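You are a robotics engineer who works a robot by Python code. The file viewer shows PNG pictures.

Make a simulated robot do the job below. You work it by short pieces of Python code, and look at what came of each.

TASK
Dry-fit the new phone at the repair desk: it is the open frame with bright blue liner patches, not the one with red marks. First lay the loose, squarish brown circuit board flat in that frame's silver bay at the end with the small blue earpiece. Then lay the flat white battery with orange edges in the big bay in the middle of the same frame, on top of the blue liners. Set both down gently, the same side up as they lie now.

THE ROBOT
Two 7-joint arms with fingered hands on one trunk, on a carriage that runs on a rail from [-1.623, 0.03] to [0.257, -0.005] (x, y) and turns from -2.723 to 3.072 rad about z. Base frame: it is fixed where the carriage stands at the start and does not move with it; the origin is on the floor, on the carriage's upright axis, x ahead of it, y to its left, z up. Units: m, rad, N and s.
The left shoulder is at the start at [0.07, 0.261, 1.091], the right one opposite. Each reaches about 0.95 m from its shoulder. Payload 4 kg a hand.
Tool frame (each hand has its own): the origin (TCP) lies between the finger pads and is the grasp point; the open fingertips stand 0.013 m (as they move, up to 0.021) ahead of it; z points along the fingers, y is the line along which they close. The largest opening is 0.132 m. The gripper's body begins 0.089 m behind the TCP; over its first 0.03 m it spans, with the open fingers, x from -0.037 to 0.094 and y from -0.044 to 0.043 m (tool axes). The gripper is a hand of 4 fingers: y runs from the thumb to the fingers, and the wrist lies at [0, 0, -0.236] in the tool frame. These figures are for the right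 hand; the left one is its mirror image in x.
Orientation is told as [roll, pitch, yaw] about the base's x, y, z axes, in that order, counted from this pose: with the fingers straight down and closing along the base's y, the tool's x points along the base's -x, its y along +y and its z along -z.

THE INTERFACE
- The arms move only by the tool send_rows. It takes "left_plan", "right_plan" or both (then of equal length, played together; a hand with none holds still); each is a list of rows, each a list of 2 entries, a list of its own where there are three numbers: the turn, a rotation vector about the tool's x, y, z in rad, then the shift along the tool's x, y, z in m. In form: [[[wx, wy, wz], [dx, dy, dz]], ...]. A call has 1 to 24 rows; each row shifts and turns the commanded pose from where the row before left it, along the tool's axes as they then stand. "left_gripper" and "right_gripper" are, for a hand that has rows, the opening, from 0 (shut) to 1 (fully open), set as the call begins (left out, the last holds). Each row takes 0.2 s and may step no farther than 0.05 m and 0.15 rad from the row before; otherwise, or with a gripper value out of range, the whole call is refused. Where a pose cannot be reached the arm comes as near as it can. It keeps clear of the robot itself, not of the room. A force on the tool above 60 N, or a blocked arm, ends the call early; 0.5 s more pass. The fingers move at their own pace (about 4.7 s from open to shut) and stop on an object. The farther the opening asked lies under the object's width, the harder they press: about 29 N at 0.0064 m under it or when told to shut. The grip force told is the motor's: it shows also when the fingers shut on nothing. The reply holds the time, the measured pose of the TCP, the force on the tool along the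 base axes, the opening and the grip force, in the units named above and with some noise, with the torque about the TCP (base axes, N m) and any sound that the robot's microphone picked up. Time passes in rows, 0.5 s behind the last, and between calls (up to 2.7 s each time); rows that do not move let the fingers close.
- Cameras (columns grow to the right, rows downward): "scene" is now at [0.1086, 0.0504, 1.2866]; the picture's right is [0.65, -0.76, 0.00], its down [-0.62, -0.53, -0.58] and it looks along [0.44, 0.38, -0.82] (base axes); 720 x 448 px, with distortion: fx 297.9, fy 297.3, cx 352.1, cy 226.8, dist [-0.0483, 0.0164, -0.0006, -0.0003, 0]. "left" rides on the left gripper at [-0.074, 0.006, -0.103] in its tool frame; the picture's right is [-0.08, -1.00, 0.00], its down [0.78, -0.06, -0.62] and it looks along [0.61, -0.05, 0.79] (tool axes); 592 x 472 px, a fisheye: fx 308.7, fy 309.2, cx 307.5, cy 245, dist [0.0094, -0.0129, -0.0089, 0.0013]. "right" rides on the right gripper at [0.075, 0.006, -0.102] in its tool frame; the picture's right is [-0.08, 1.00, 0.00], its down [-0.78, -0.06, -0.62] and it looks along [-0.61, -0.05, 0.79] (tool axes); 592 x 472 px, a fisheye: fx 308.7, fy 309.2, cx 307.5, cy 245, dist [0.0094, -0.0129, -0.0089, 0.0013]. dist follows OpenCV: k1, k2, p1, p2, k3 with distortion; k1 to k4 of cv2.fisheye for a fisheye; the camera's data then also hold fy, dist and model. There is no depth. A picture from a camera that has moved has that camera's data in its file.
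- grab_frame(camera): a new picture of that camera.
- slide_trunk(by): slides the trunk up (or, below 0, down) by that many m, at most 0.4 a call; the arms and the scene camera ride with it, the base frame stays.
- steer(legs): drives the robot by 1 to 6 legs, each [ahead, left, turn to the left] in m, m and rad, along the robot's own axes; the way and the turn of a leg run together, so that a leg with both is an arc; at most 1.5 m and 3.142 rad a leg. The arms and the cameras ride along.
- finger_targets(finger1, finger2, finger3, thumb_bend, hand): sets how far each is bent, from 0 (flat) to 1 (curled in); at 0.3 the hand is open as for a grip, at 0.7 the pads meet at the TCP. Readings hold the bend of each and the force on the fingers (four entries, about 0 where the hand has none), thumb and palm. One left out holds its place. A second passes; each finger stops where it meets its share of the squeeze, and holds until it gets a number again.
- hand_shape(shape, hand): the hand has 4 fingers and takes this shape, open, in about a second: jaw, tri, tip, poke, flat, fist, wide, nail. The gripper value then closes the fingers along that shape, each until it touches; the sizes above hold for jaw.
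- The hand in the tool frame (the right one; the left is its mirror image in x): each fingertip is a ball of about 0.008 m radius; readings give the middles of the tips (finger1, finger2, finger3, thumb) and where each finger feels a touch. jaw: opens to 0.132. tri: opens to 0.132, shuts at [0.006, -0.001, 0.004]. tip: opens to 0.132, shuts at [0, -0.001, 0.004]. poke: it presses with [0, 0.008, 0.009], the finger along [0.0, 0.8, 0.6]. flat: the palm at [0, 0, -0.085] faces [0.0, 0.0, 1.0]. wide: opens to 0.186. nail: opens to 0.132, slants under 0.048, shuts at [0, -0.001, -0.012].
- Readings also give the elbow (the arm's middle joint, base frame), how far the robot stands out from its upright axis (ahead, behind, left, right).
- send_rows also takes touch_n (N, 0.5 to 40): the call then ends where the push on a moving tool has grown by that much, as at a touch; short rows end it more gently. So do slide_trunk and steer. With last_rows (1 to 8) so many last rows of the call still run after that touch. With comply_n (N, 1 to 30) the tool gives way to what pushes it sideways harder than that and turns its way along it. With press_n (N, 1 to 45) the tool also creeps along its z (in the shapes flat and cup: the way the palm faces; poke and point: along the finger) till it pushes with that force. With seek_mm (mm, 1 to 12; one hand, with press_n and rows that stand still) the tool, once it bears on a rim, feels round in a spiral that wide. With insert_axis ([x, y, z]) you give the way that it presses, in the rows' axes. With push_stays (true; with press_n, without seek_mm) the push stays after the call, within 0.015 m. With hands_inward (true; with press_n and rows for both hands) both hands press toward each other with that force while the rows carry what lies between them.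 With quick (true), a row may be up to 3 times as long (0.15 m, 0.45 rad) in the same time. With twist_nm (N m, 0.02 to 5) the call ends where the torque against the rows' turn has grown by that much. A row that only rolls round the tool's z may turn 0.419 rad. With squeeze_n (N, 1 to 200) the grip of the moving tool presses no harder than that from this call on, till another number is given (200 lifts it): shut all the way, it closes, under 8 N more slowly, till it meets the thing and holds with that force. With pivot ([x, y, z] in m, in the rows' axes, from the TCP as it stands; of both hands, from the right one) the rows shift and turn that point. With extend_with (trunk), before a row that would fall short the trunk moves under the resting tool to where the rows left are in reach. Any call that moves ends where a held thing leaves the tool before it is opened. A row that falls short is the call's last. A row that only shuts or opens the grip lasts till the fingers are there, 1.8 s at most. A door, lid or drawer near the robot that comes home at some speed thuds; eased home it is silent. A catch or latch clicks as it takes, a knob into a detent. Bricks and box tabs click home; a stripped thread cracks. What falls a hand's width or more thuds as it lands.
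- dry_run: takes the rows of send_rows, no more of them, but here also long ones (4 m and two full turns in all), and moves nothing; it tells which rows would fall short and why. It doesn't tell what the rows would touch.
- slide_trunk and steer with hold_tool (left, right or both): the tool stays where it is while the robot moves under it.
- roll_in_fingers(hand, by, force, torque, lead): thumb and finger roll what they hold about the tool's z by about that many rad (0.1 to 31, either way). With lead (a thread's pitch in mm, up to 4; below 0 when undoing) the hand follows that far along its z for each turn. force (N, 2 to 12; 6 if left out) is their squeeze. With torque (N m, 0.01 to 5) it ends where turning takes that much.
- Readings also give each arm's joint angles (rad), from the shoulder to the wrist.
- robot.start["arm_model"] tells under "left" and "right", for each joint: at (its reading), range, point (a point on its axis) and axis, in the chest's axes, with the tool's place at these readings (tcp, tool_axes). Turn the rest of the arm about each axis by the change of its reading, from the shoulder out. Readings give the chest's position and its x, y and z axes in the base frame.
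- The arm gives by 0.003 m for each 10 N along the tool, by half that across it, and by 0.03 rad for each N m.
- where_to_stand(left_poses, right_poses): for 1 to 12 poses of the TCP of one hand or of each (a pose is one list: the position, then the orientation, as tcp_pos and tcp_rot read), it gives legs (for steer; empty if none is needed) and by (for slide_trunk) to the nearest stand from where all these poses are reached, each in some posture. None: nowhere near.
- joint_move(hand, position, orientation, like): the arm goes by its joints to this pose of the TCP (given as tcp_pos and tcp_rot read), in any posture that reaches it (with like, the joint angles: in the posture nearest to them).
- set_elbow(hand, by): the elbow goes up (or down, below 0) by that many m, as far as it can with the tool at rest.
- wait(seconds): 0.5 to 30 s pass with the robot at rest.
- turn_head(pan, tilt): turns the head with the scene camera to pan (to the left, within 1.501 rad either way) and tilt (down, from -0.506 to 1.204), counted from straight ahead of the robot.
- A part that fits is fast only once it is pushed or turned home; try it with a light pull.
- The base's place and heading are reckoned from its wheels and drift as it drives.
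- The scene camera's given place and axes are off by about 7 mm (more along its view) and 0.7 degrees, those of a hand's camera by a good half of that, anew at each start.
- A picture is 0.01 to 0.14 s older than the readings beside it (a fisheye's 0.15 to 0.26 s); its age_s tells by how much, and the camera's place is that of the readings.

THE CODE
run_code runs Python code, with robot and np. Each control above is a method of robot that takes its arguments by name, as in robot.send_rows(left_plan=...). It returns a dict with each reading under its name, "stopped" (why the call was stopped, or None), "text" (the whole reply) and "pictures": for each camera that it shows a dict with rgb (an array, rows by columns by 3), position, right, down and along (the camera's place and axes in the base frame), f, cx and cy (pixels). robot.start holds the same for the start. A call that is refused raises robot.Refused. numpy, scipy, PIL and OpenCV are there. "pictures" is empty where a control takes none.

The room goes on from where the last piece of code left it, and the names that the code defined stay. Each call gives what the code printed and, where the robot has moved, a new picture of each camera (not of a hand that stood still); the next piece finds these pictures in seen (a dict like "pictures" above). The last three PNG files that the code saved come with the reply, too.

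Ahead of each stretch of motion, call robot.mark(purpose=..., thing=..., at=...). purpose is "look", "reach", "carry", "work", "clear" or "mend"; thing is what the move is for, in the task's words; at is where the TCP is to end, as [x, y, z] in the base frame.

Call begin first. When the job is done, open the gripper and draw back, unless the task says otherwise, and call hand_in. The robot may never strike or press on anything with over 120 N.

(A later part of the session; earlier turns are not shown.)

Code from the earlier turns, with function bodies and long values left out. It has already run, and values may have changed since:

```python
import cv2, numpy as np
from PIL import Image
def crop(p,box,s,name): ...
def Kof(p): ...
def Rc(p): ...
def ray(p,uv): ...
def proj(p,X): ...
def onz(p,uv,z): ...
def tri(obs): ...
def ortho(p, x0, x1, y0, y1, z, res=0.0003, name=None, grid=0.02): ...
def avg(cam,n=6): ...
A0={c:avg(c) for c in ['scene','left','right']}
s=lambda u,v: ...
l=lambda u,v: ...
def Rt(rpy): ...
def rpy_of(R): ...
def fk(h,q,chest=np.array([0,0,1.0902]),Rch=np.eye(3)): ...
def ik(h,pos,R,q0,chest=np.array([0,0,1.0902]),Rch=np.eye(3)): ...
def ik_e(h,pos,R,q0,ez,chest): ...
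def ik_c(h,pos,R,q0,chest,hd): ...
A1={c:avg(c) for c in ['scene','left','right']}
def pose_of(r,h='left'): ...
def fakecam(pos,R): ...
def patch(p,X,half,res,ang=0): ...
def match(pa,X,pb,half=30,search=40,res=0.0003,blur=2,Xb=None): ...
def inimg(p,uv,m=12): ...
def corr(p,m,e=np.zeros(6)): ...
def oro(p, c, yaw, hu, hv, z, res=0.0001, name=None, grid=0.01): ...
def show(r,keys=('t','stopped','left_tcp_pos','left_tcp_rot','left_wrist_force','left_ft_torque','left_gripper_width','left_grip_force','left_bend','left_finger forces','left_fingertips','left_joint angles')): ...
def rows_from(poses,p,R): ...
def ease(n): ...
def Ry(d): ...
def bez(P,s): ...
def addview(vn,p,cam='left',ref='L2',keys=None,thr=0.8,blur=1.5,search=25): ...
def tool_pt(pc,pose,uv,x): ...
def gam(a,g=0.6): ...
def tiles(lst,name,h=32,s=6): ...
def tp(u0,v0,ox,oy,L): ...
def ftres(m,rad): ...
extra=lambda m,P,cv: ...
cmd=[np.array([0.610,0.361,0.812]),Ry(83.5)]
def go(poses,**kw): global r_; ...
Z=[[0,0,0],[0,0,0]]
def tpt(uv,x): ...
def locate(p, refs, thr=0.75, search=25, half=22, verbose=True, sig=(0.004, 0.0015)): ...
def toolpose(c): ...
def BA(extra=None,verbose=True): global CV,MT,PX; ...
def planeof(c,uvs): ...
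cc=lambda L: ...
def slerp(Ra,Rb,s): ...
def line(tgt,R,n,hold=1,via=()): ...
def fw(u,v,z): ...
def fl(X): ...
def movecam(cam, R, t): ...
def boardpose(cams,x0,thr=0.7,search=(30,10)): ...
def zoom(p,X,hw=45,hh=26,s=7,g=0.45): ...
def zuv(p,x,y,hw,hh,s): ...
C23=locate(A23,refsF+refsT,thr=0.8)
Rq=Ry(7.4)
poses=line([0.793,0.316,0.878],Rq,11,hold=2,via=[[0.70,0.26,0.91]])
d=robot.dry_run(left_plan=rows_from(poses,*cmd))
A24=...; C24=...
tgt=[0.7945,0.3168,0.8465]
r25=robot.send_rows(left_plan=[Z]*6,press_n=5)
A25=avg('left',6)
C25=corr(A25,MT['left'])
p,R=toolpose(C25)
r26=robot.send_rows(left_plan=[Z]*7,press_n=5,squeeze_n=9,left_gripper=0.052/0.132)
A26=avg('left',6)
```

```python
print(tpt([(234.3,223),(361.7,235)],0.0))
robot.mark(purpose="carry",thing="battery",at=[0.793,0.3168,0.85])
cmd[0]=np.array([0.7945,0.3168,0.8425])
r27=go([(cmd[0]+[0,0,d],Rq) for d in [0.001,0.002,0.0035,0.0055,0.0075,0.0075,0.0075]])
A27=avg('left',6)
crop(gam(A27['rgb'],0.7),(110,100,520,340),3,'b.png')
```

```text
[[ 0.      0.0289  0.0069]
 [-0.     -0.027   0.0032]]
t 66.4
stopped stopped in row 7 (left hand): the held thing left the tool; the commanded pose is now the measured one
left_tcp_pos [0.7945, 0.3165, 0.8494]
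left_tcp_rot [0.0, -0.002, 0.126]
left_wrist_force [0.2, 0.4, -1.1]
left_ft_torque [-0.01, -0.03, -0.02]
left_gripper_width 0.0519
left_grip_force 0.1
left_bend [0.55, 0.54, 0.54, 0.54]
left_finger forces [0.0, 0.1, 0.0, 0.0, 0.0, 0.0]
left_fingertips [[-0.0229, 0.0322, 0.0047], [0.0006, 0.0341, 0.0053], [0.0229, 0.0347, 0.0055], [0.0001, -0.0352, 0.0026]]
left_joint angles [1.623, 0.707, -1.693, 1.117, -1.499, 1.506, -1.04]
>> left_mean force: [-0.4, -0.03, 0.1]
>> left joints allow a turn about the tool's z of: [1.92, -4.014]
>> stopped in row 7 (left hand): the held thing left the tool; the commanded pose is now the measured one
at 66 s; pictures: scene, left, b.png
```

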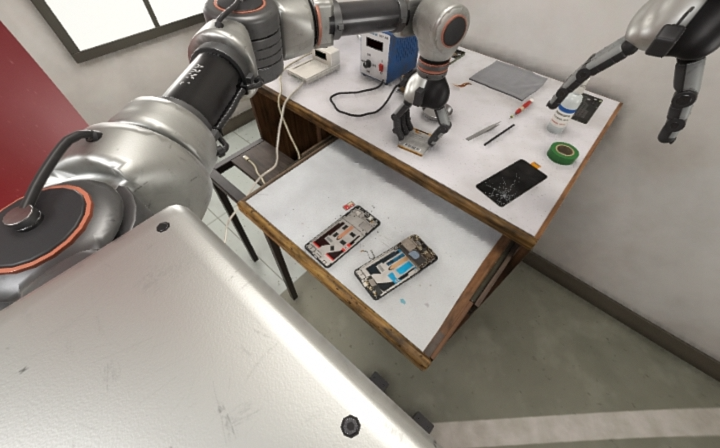

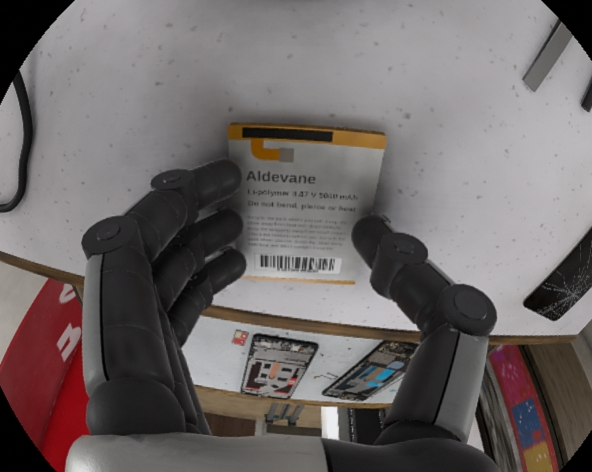

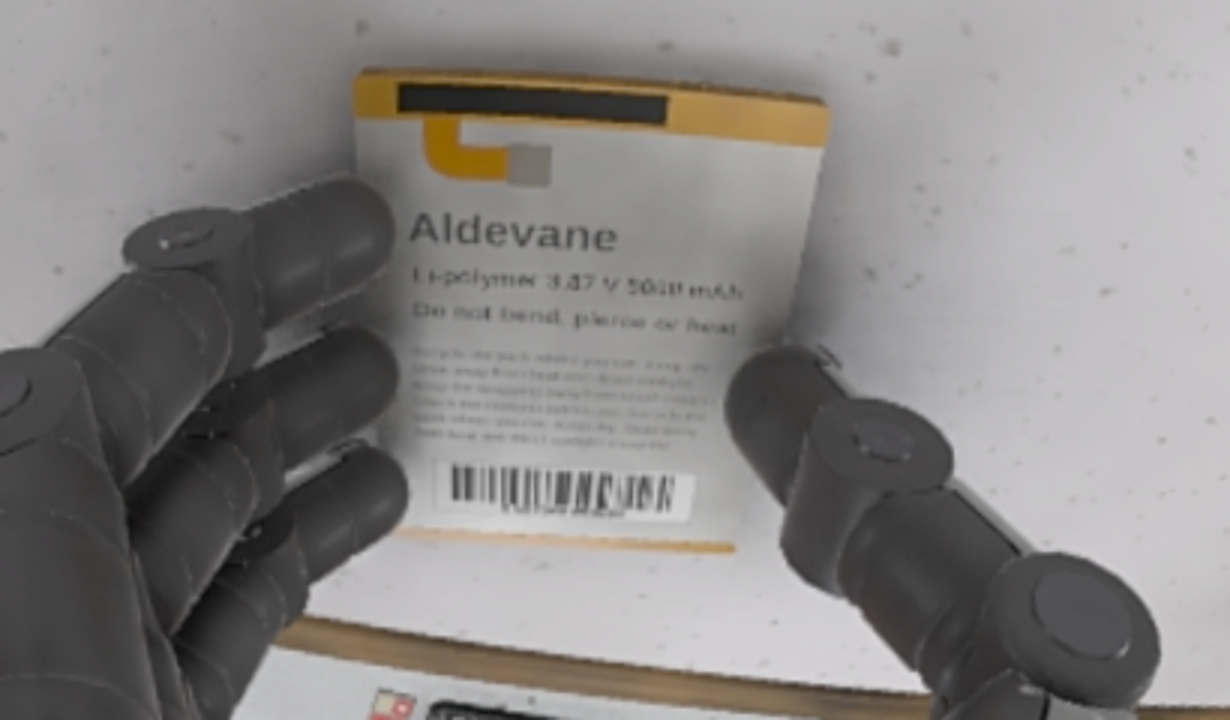

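```python
A27=avg('left',8); C27=corr(A27,MT['left']); p27,R27=toolpose(C27); print(p27,np.degrees(rpy_of(R27)))
T=[]
for cam in [C27,C24,C23,CV['L3'],CV['L8'],CV['R1']]:
    T.append(oro(cam,(0.70,0.29),0,0.025,0.02,0.831,res=0.0001,grid=0.005))
Image.fromarray(np.vstack([np.hstack(T[:3]),np.hstack(T[3:])])).save('a.png')
oro(C27,p27[:2],np.degrees(rpy_of(R27)[2]),0.055,0.055,0.835,res=0.000125,name='b.png');
```

```text
[0.7937 0.3147 0.8501] [ 0.0614 -0.1781  7.1656]
at 66 s; pictures: a.png, b.png
```

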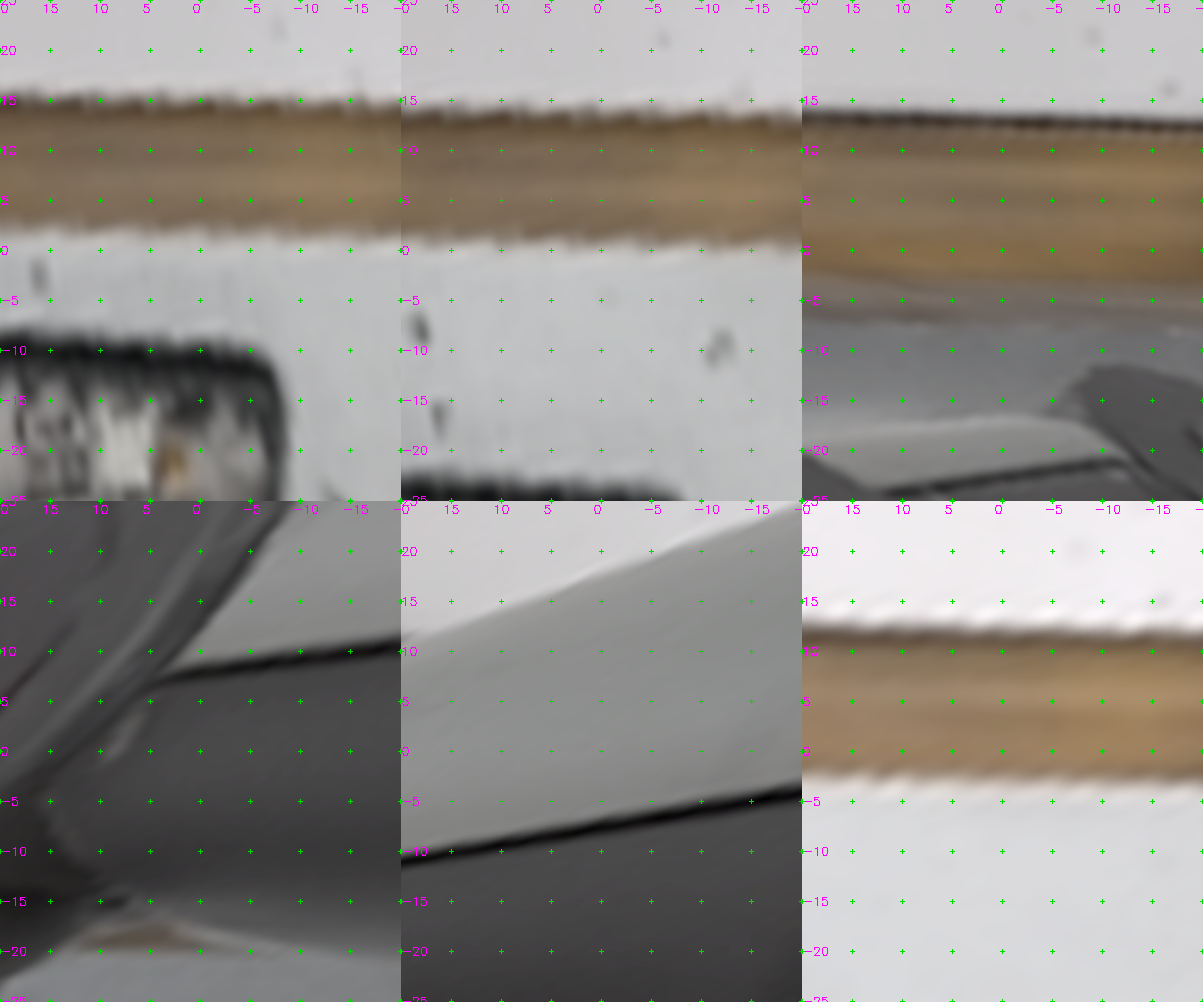

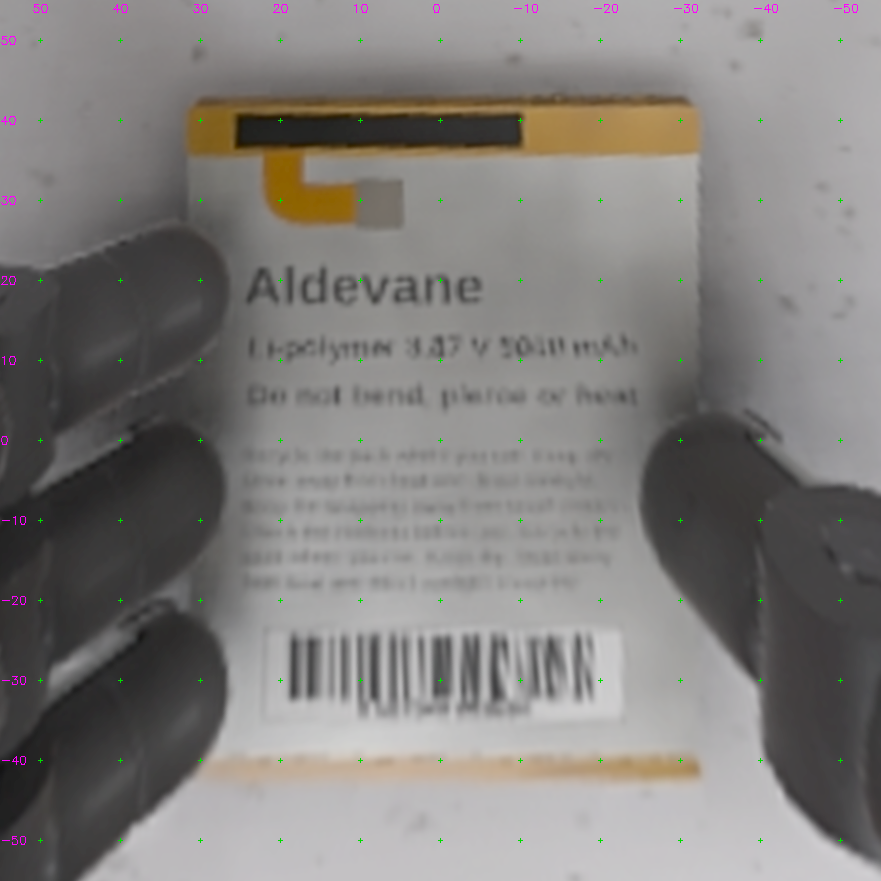

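```python
robot.mark(purpose="mend",thing="battery",at=[0.709,0.305,0.844])
cmd[:]=[np.array([0.794,0.3158,0.8495]),Rt([0,-0.002,0.126])]
t1=np.array([0.794,0.3158,0.8445]); R1=cmd[1].copy()
r_=go([(cmd[0]+(t1-cmd[0])*s,R1) for s in [0.5,1,1,1,1,1,1]],left_gripper=0.0552/0.132,press_n=4)
ff=r_['left_finger forces']
if sum(ff[:3])>1 and ff[4]>1:
    robot.mark(purpose="work",thing="battery",at=[0.709,0.305,0.844])
    r28=go(line([0.7095,0.305,0.8445],Rt([0,-0.002,np.radians(13.5)]),13,hold=1),press_n=4)
A28=avg('left',6); C28=corr(A28,MT['left']); p,R=toolpose(C28); print(p,np.degrees(rpy_of(R)))
oro(C28,(0.71,0.305),0,0.06,0.06,0.835,res=0.000125,name='b.png');
```

```text
t 68.3
stopped None
left_tcp_pos [0.7946, 0.316, 0.8442]
left_tcp_rot [0.001, -0.003, 0.125]
left_wrist_force [-0.4, 1.1, 3.7]
left_ft_torque [-0.03, 0.04, 0.0]
left_gripper_width 0.0557
left_grip_force 0.1
left_bend [0.53, 0.53, 0.53, 0.53]
left_finger forces [0.3, 1.1, 1.1, 0.1, 2.3, 0.0]
left_fingertips [[-0.023, 0.0356, 0.0064], [-0.0001, 0.036, 0.0067], [0.0227, 0.0359, 0.0055], [0.0009, -0.038, 0.0048]]
left_joint angles [1.614, 0.707, -1.693, 1.115, -1.503, 1.499, -1.04]
>> left_mean force: [0.12, 0.53, 4.71]
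>> left_touch: [[-0.0226, 0.0314, 0.0105], [0.0003, 0.0317, 0.0101], [0.0232, 0.0313, 0.0094], [0.0, -0.033, 0.0105]]
>> left joints allow a turn about the tool's z of: [1.92, -4.014]
t 71.0
stopped stopped in row 12 (left hand): the force on the tool passed its limit at 62 N (the readings are from after the stop); the commanded pose is now the measured one
left_tcp_pos [0.7361, 0.3101, 0.854]
left_tcp_rot [-0.004, -0.056, 0.156]
left_wrist_force [-1.0, -0.6, -0.5]
left_ft_torque [-0.01, -0.05, -0.02]
left_gripper_width 0.0512
left_grip_force 0.0
left_bend [0.54, 0.54, 0.54, 0.55]
left_finger forces [0.1, 0.0, 0.1, 0.0, 0.0, 0.0]
left_fingertips [[-0.0228, 0.0347, 0.005], [0.0004, 0.0341, 0.005], [0.023, 0.0344, 0.0067], [0.0001, -0.0346, 0.0034]]
left_joint angles [1.632, 0.848, -1.679, 1.428, -1.553, 1.473, -0.838]
>> left joints allow a turn about the tool's z of: [2.094, -3.84]
>> stops so far: 1, the hardest at 62 N
>> stopped in row 12 (left hand): the force on the tool passed its limit at 62 N (the readings are from after the stop); the commanded pose is now the measured one
[0.7364 0.3094 0.8526] [-0.3235 -3.2531  8.8295]
at 71 s; hardest force stop 62 N; pictures: scene, right, left, b.png
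```

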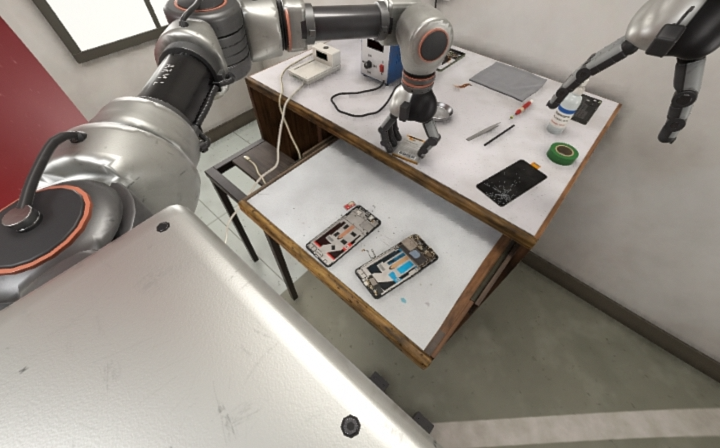

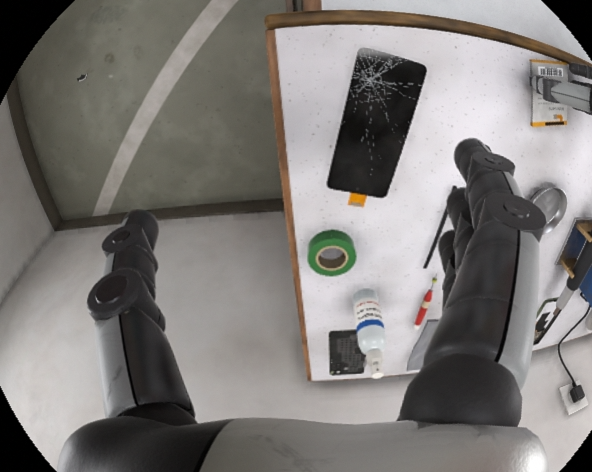

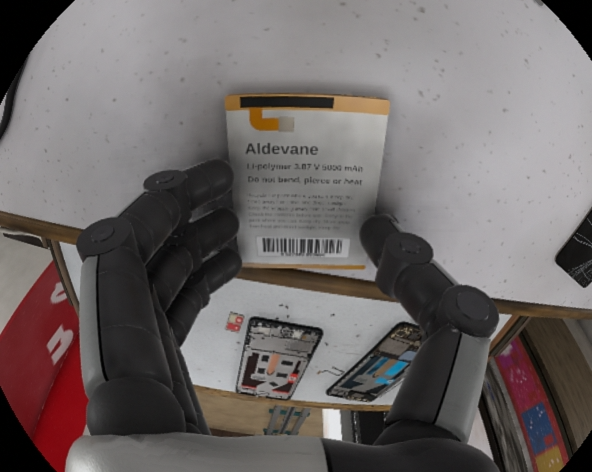

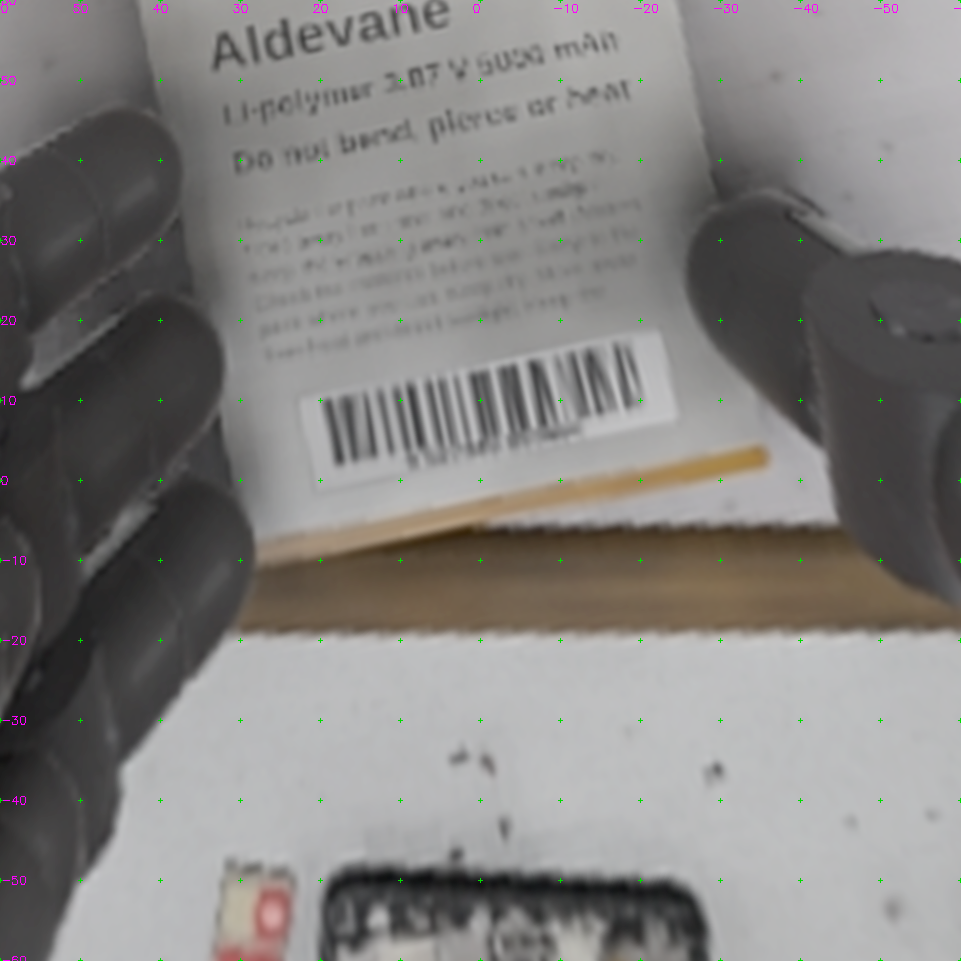

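```python
print(r28['text'])
A29=avg('left',10); C29=corr(A29,MT['left']); p,R=toolpose(C29); print(p,np.degrees(rpy_of(R)))
oro(C29,(0.735,0.305),0,0.07,0.06,0.831,res=0.000125,name='b.png');
B29={c_:avg(c_) for c_ in ['scene','right']}
for c_ in B29: print(c_,B29[c_]['position']-A1[c_]['position'],B29[c_]['along']-A1[c_]['along'])
Image.fromarray(np.vstack([np.clip(128+2*(B29[c_]['rgb'].astype(int)-A1[c_]['rgb'])[:,-592:],0,255).astype(np.uint8) for c_ in B29])).save('a.png')
oro(corr(B29['right'],MT['right']),(0.735,0.305),0,0.07,0.06,0.831,res=0.0002,name='c.png');
```

```text
t: 71.0
left_tcp_pos: [0.7361, 0.3101, 0.854]
left_tcp_rot: [-0.004, -0.056, 0.156]
left_wrist_force: [-1.0, -0.6, -0.5]
left_ft_torque: [-0.01, -0.05, -0.02]
left_gripper_width: 0.0512
left_grip_force: 0.0
left_shape: jaw
left_bend: [0.54, 0.54, 0.54, 0.55]
left_finger forces: [0.1, 0.0, 0.1, 0.0, 0.0, 0.0]
left_fingertips: [[-0.0228, 0.0347, 0.005], [0.0004, 0.0341, 0.005], [0.023, 0.0344, 0.0067], [0.0001, -0.0346, 0.0034]]
left_joint angles: [1.632, 0.848, -1.679, 1.428, -1.553, 1.473, -0.838]
left_elbow: [0.4708, 0.5144, 1.1067]
right_tcp_pos: [0.7853, 0.0128, 1.0465]
right_tcp_rot: [0.002, -0.005, 0.002]
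right_wrist_force: [-0.4, 0.1, 1.0]
right_ft_torque: [0.02, -0.04, -0.04]
right_gripper_width: 0.1318
right_grip_force: 0.0
right_shape: jaw
right_bend: [0.3, 0.3, 0.3, 0.3]
right_finger forces: [0.0, 0.0, 0.0, 0.1, 0.0, 0.1]
right_fingertips: [[0.023, 0.0747, 0.0055], [0.0001, 0.0739, 0.005], [-0.0237, 0.0738, 0.0051], [0.0002, -0.0752, 0.0035]]
right_joint angles: [1.669, -0.07, -1.107, 1.035, 1.414, -2.011, -0.48]
right_elbow: [0.5646, -0.207, 1.1428]
left joints allow a turn about the tool's z of: [2.094, -3.84]
trunk travel left (down, up): [-0.57, 0.37]
robot x, y, heading: [0.1279, -0.0014, 0.002]
stands out: [0.704, 1.964, 0.592, 0.324]
chest position: [0.1252, -0.0033, 1.0926]
chest axes: [[1.0, 0.0003, 0.0037], [-0.0003, 1.0, 0.0003], [-0.0037, -0.0003, 1.0]]
head pan, tilt: [0.71, 0.953]
stops so far: 1, the hardest at 62 N
stopped in row 12 (left hand): the force on the tool passed its limit at 62 N (the readings are from after the stop); the commanded pose is now the measured one
[0.7364 0.3094 0.8526] [-0.3235 -3.2531  8.8295]
scene [-0.0041 -0.0004  0.0015] [0.0022 0.0005 0.0015]
right [-0.0041  0.0009  0.0018] [0.0017 0.0026 0.0011]
at 71 s; pictures: b.png, a.png, c.png
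```

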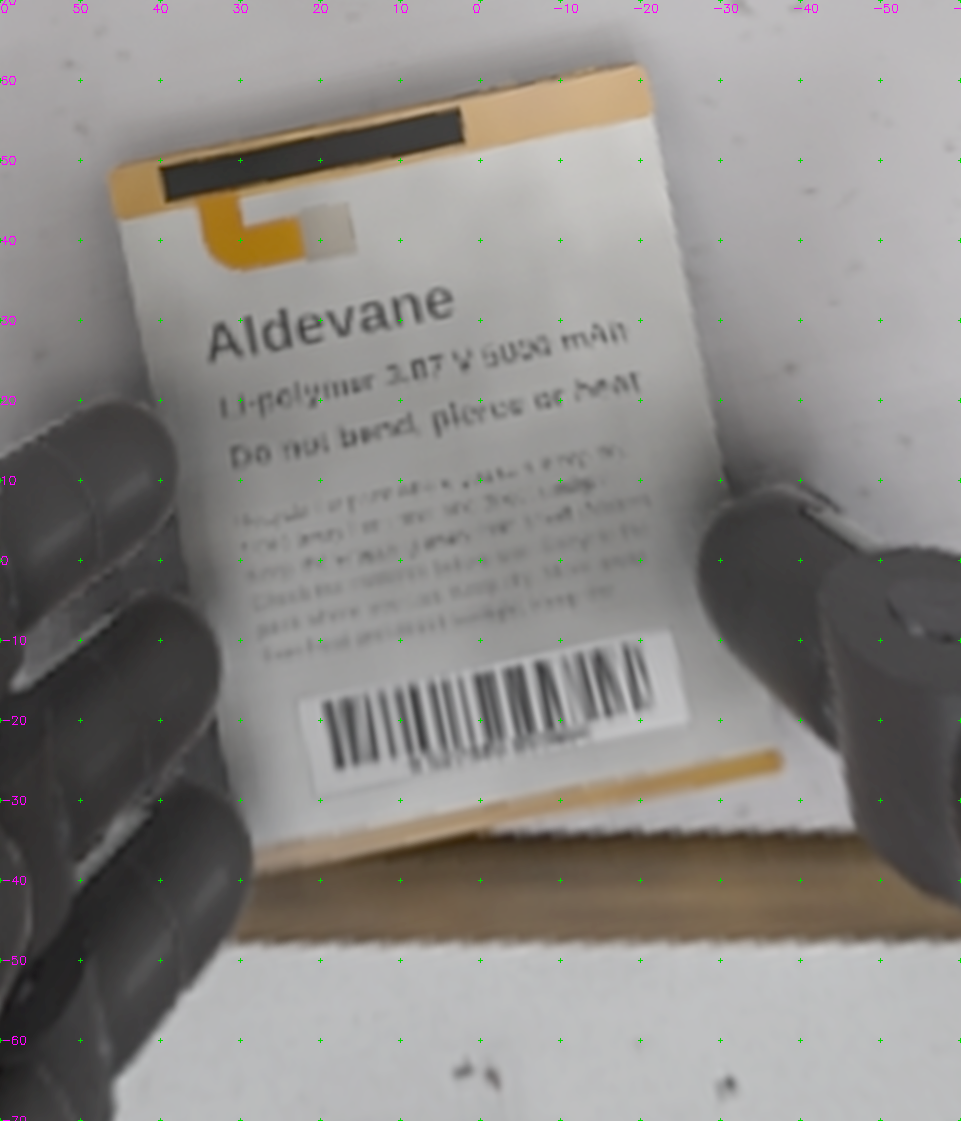

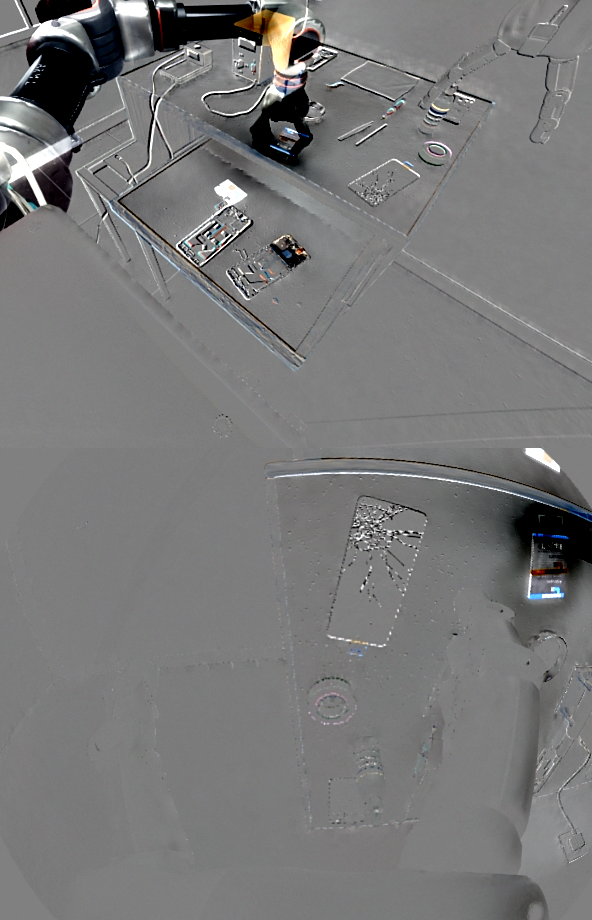

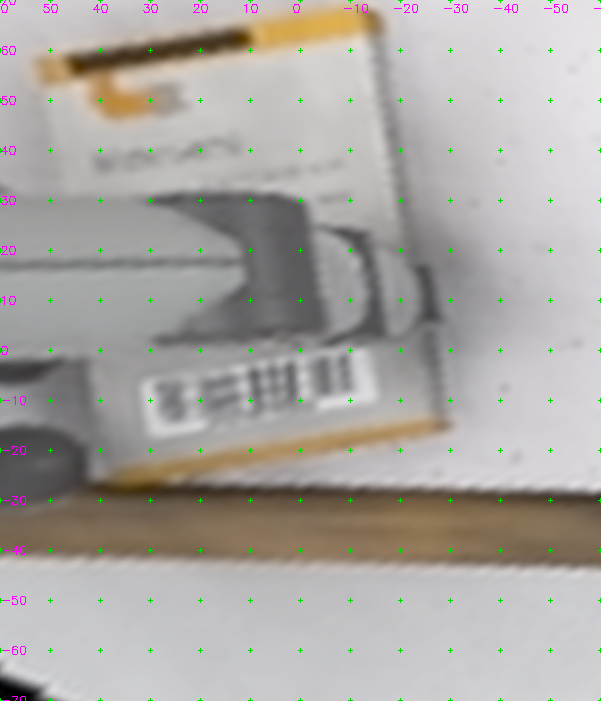

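```python
r30=robot.wait(seconds=1.0); show(r30)
A30=avg('left',10); C30=corr(A30,MT['left']); p,R=toolpose(C30); print(p,np.degrees(rpy_of(R)))
oro(C30,(0.745,0.305),0,0.07,0.06,0.830,res=0.000125,name='b.png');
crop(gam(A30['rgb'],0.7),(220,225,400,315),7,'a.png')
# desk right edge and front corner seen from the right hand
Image.fromarray(np.hstack([cv2.resize(A0['right']['rgb'][115:185,265:335],None,fx=8,fy=8,interpolation=cv2.INTER_CUBIC),cv2.resize(gam(A24['rgb'])[270:340,522:592],None,fx=8,fy=8,interpolation=cv2.INTER_CUBIC)])).save('c.png')
```

```text
t 72.0
stopped None
left_tcp_pos [0.7425, 0.3093, 0.8507]
left_tcp_rot [-0.003, -0.049, 0.167]
left_wrist_force [0.6, 0.6, -1.5]
left_ft_torque [0.0, 0.01, -0.01]
left_gripper_width 0.0531
left_grip_force 0.1
left_bend [0.54, 0.54, 0.54, 0.54]
left_finger forces [0.1, 0.0, 0.0, 0.0, 0.0, 0.0]
left_fingertips [[-0.0233, 0.0338, 0.0052], [-0.0001, 0.0348, 0.0052], [0.0228, 0.0354, 0.0045], [-0.0009, -0.0361, 0.0037]]
left_joint angles [1.632, 0.843, -1.679, 1.417, -1.55, 1.478, -0.827]
>> left_mean force: [0.26, 0.24, 0.03]
>> stops so far: 1, the hardest at 62 N
[0.7415 0.3097 0.8516] [-0.3063 -2.682   9.6122]
at 72 s; pictures: scene, right, left, b.png, a.png, c.png
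```

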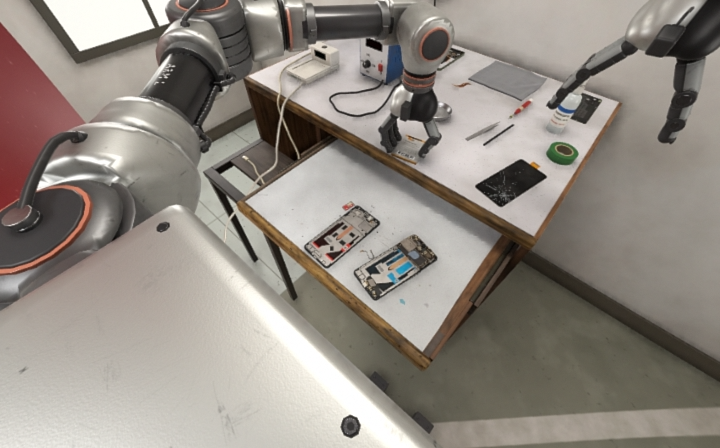

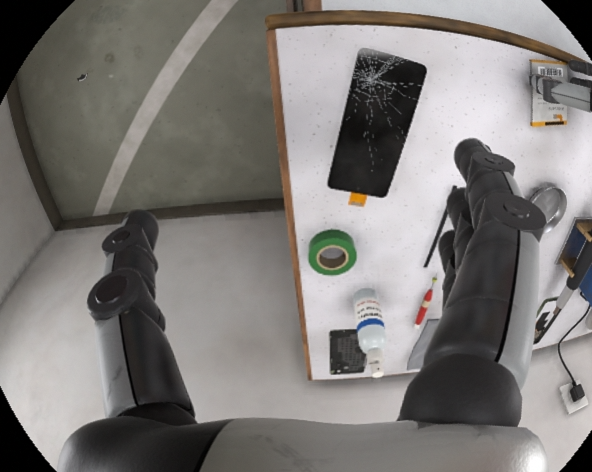

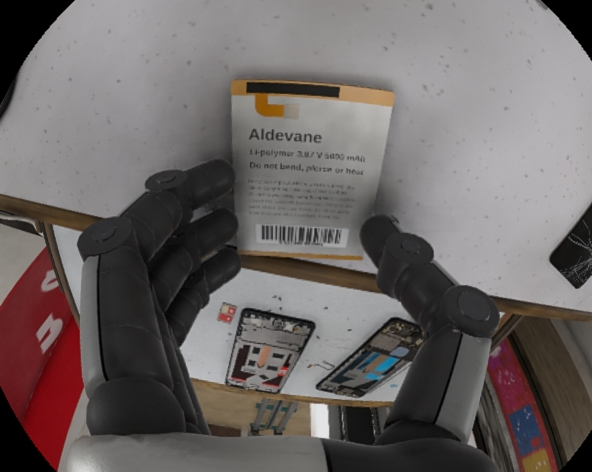

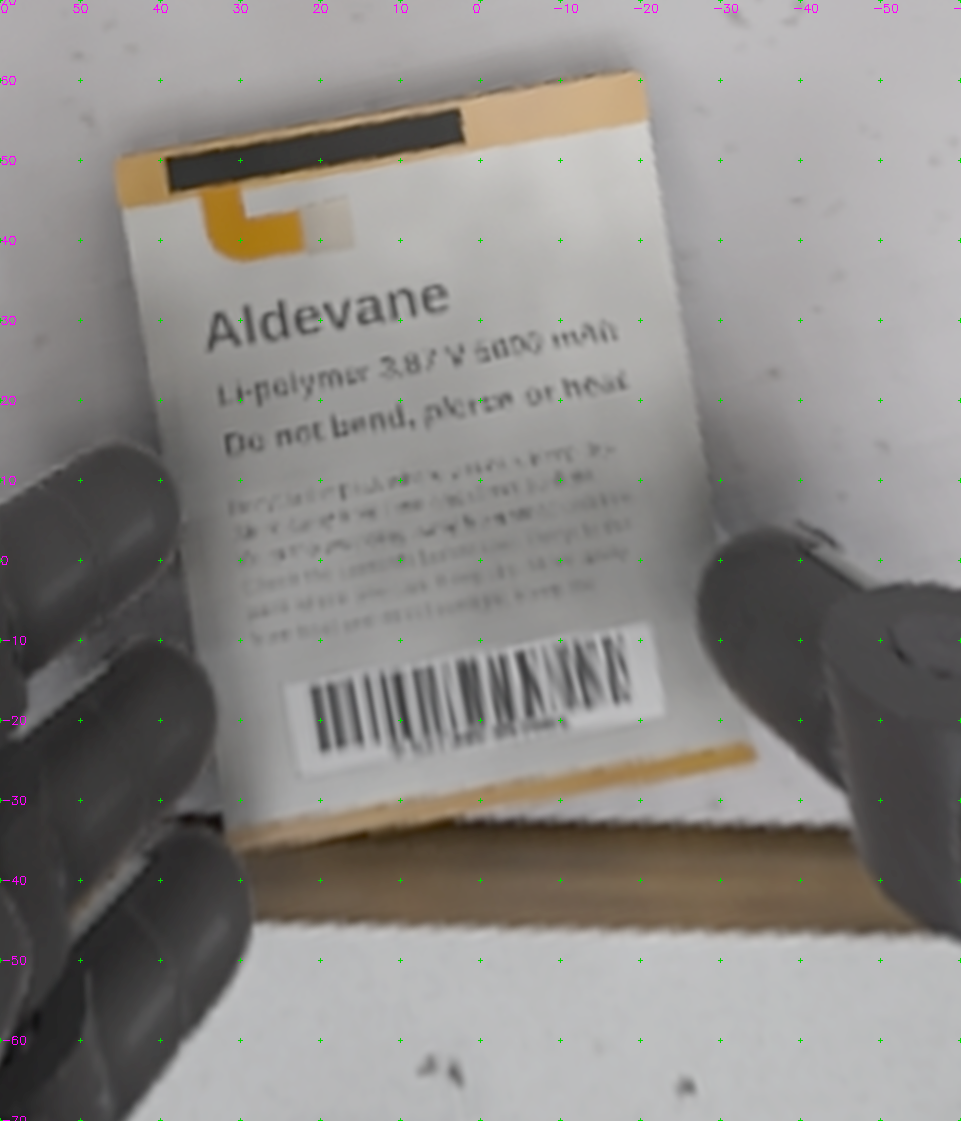

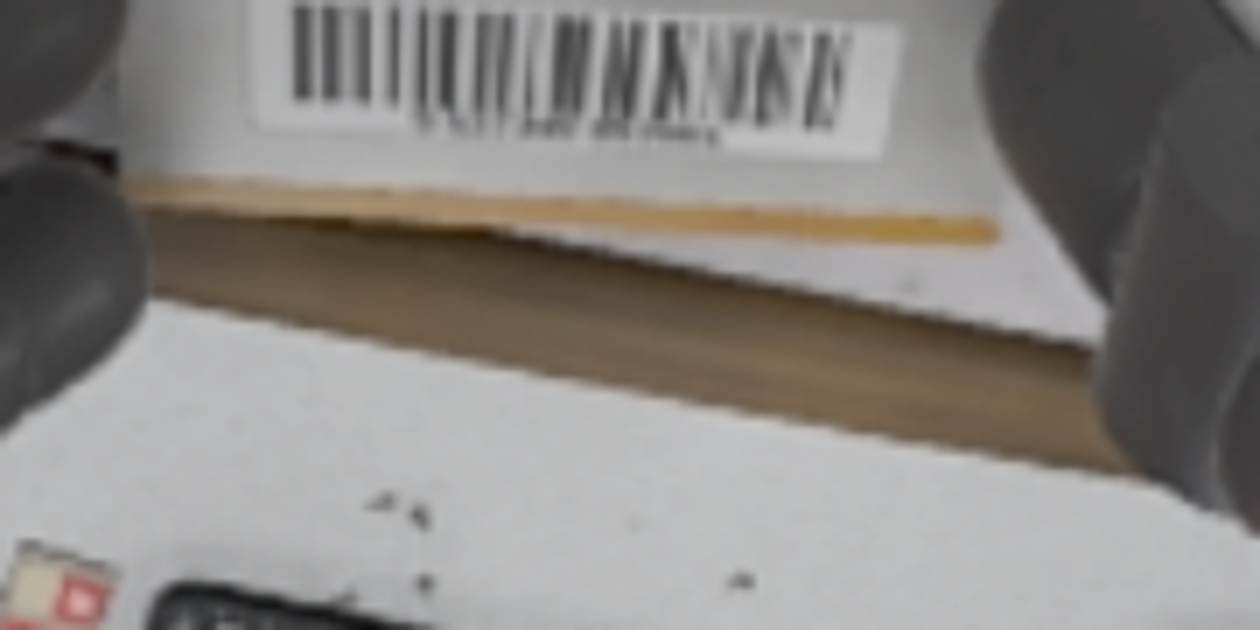

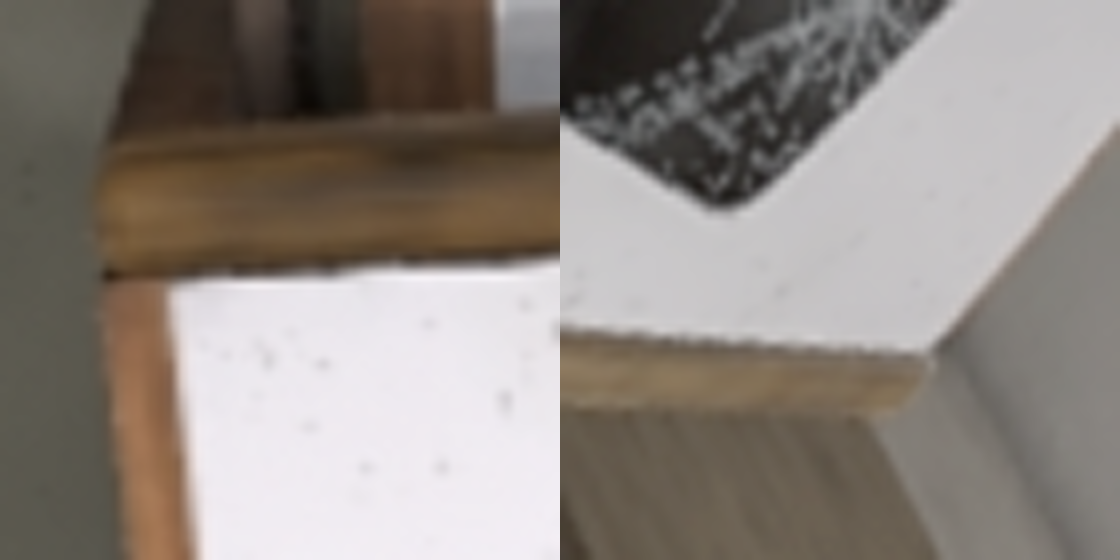

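```python
robot.mark(purpose="mend",thing="battery",at=[0.7603,0.3115,0.844])
cmd[:]=[np.array([0.742,0.3096,0.8512]),Rt([-0.003,-0.050,0.167])]
Rq=Rt([0.005,-0.002,np.radians(9.3)])
r_=go(line([0.7608,0.3118,0.8475],Rq,5,hold=2,via=[[0.758,0.3115,0.855]]),left_gripper=0.066/0.132,touch_n=4)
A31=avg('left',6); C31=corr(A31,MT['left']); p,R=toolpose(C31); print(p,np.degrees(rpy_of(R)))
oro(C31,p[:2],np.degrees(rpy_of(R)[2]),0.055,0.055,0.8353,res=0.000125,name='a.png');
```

```text
t 73.7
stopped None
left_tcp_pos [0.7617, 0.3121, 0.8478]
left_tcp_rot [0.004, -0.001, 0.161]
left_wrist_force [-1.3, -0.1, -0.5]
left_ft_torque [0.02, 0.01, 0.02]
left_gripper_width 0.0652
left_grip_force 0.1
left_bend [0.5, 0.5, 0.5, 0.5]
left_finger forces [0.0, 0.0, 0.1, 0.0, 0.0, 0.1]
left_fingertips [[-0.0233, 0.0413, 0.0041], [0.0004, 0.0412, 0.0048], [0.0231, 0.0405, 0.0046], [0.0006, -0.0418, 0.0033]]
left_joint angles [1.616, 0.784, -1.677, 1.286, -1.522, 1.51, -0.909]
>> left_mean force: [-0.57, -0.28, -0.02]
>> left joints allow a turn about the tool's z of: [2.094, -3.84]
>> stops so far: 1, the hardest at 62 N
[0.7602 0.3126 0.8475] [ 0.1759 -0.1156  9.2561]
at 74 s; pictures: scene, left, a.png
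```

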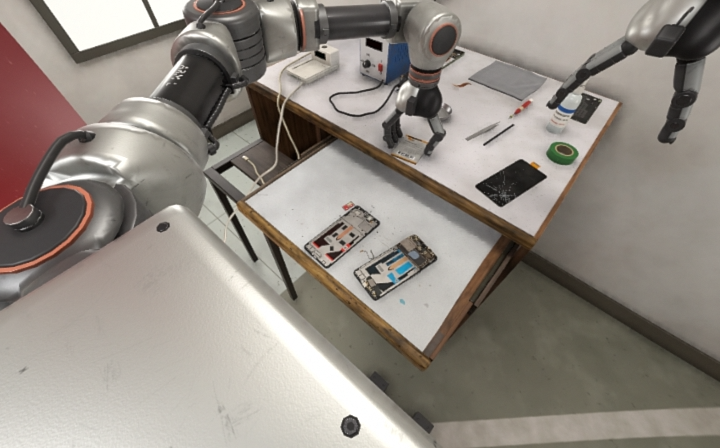

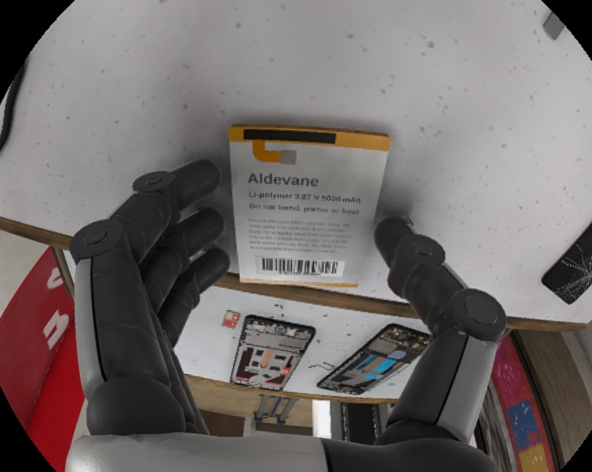

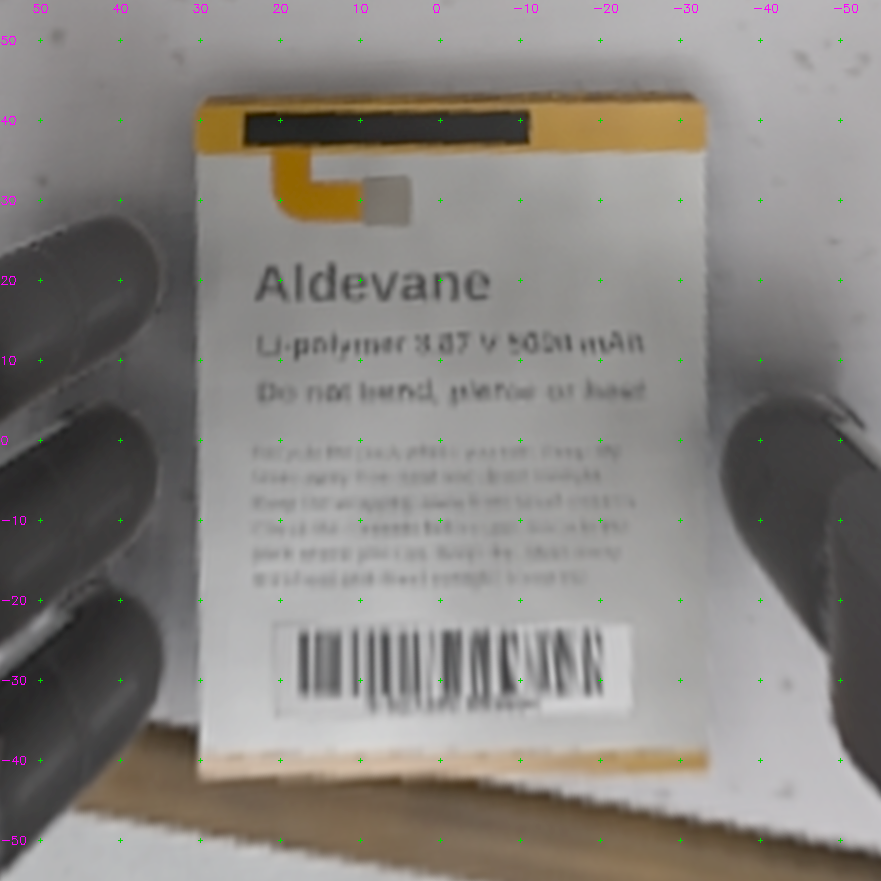

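```python
t1=np.array([0.761,0.3103,0.8445])
r_=go([(np.array([0.761,0.3106,0.8462]),Rq)]+[(t1,Rq)]*9,press_n=10)
A32=avg('left',8)
crop(gam(A32['rgb'],0.6),(130,140,450,300),4,'a.png')
```

```text
t 76.0
stopped None
left_tcp_pos [0.7606, 0.3103, 0.8432]
left_tcp_rot [0.006, -0.002, 0.161]
left_wrist_force [1.1, 2.3, 10.6]
left_ft_torque [0.15, 0.11, -0.05]
left_gripper_width 0.0664
left_grip_force 0.2
left_bend [0.5, 0.5, 0.5, 0.49]
left_finger forces [0.0, 2.3, 4.1, 0.0, 2.9, 0.1]
left_fingertips [[-0.0233, 0.0413, 0.0041], [0.0004, 0.0412, 0.0048], [0.0231, 0.0405, 0.0046], [0.0001, -0.0426, 0.0044]]
left_joint angles [1.611, 0.778, -1.677, 1.283, -1.527, 1.504, -0.908]
>> left_mean force: [0.74, 1.76, 10.81]
>> left_touch: [-, [0.0002, 0.0421, 0.0133], [0.0238, 0.042, 0.0142], [0.0023, -0.0472, 0.0141]]
>> left joints allow a turn about the tool's z of: [2.094, -3.84]
>> stops so far: 1, the hardest at 62 N
at 76 s; pictures: scene, a.png
```

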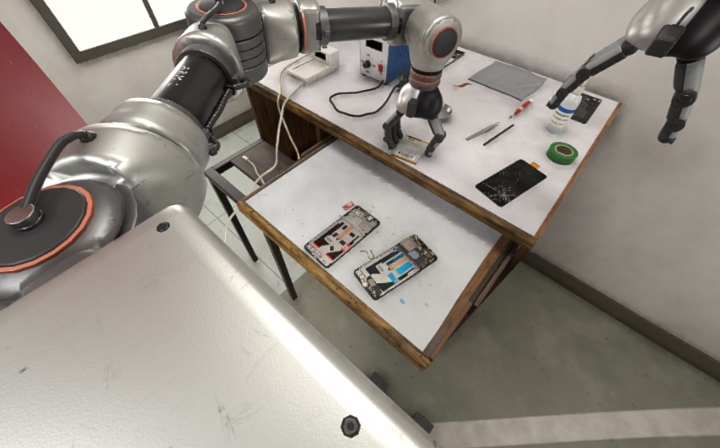

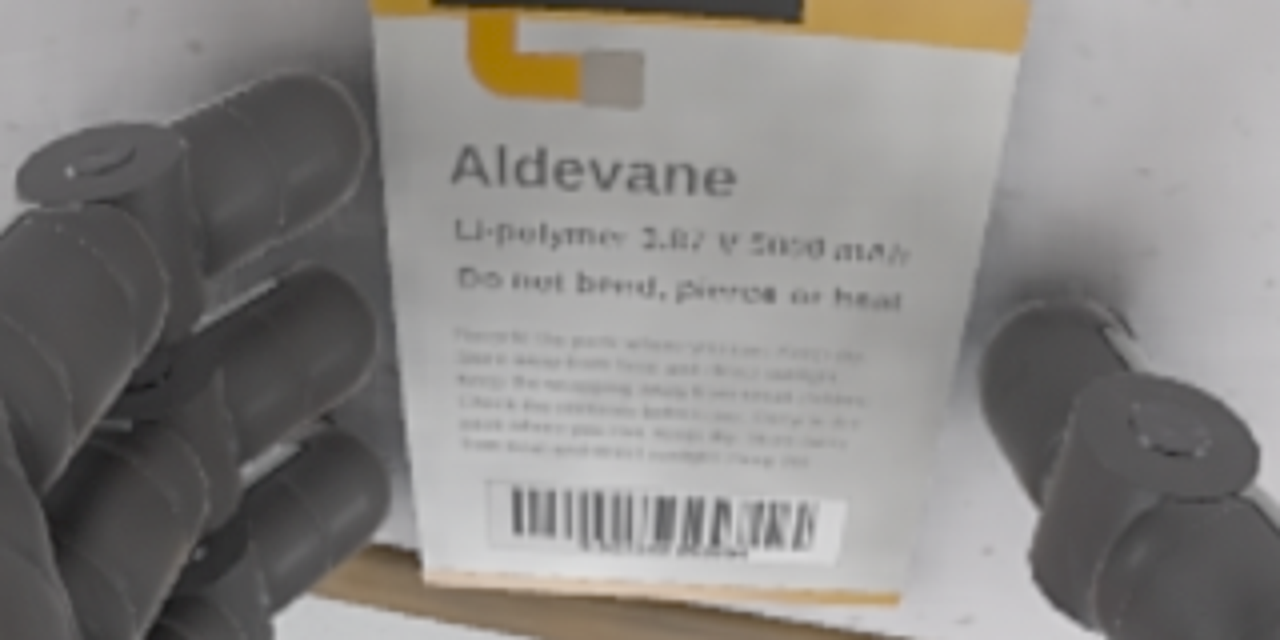

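```python
r33=robot.send_rows(left_plan=[Z]*6,press_n=12,squeeze_n=6,left_gripper=0.0585/0.132); show(r33)
A33=avg('left',8)
crop(gam(A33['rgb'],0.6),(130,140,450,300),4,'a.png')
crop(gam(A26['rgb'],0.6),(130,140,450,300),4,'b.png')
```

```text
t 77.8
stopped None
left_tcp_pos [0.7605, 0.3104, 0.8432]
left_tcp_rot [0.006, -0.006, 0.16]
left_wrist_force [-0.1, 2.8, 12.1]
left_ft_torque [-0.01, 0.04, -0.05]
left_gripper_width 0.0584
left_grip_force 1.3
left_bend [0.52, 0.51, 0.51, 0.53]
left_finger forces [1.6, 2.5, 2.4, 0.1, 7.0, 0.0]
left_fingertips [[-0.0234, 0.0381, 0.0049], [0.0002, 0.0394, 0.0047], [0.023, 0.0393, 0.0056], [-0.0006, -0.038, 0.0044]]
left_joint angles [1.611, 0.778, -1.677, 1.283, -1.527, 1.504, -0.908]
>> left_mean force: [0.2, 2.28, 11.75]
>> left_touch: [[-0.0224, 0.0348, 0.0123], [0.001, 0.0387, 0.0138], [0.0255, 0.0402, 0.0142], [0.0027, -0.0395, 0.0132]]
>> left joints allow a turn about the tool's z of: [2.094, -3.84]
>> stops so far: 1, the hardest at 62 N
at 78 s; pictures: scene, left, a.png, b.png
```

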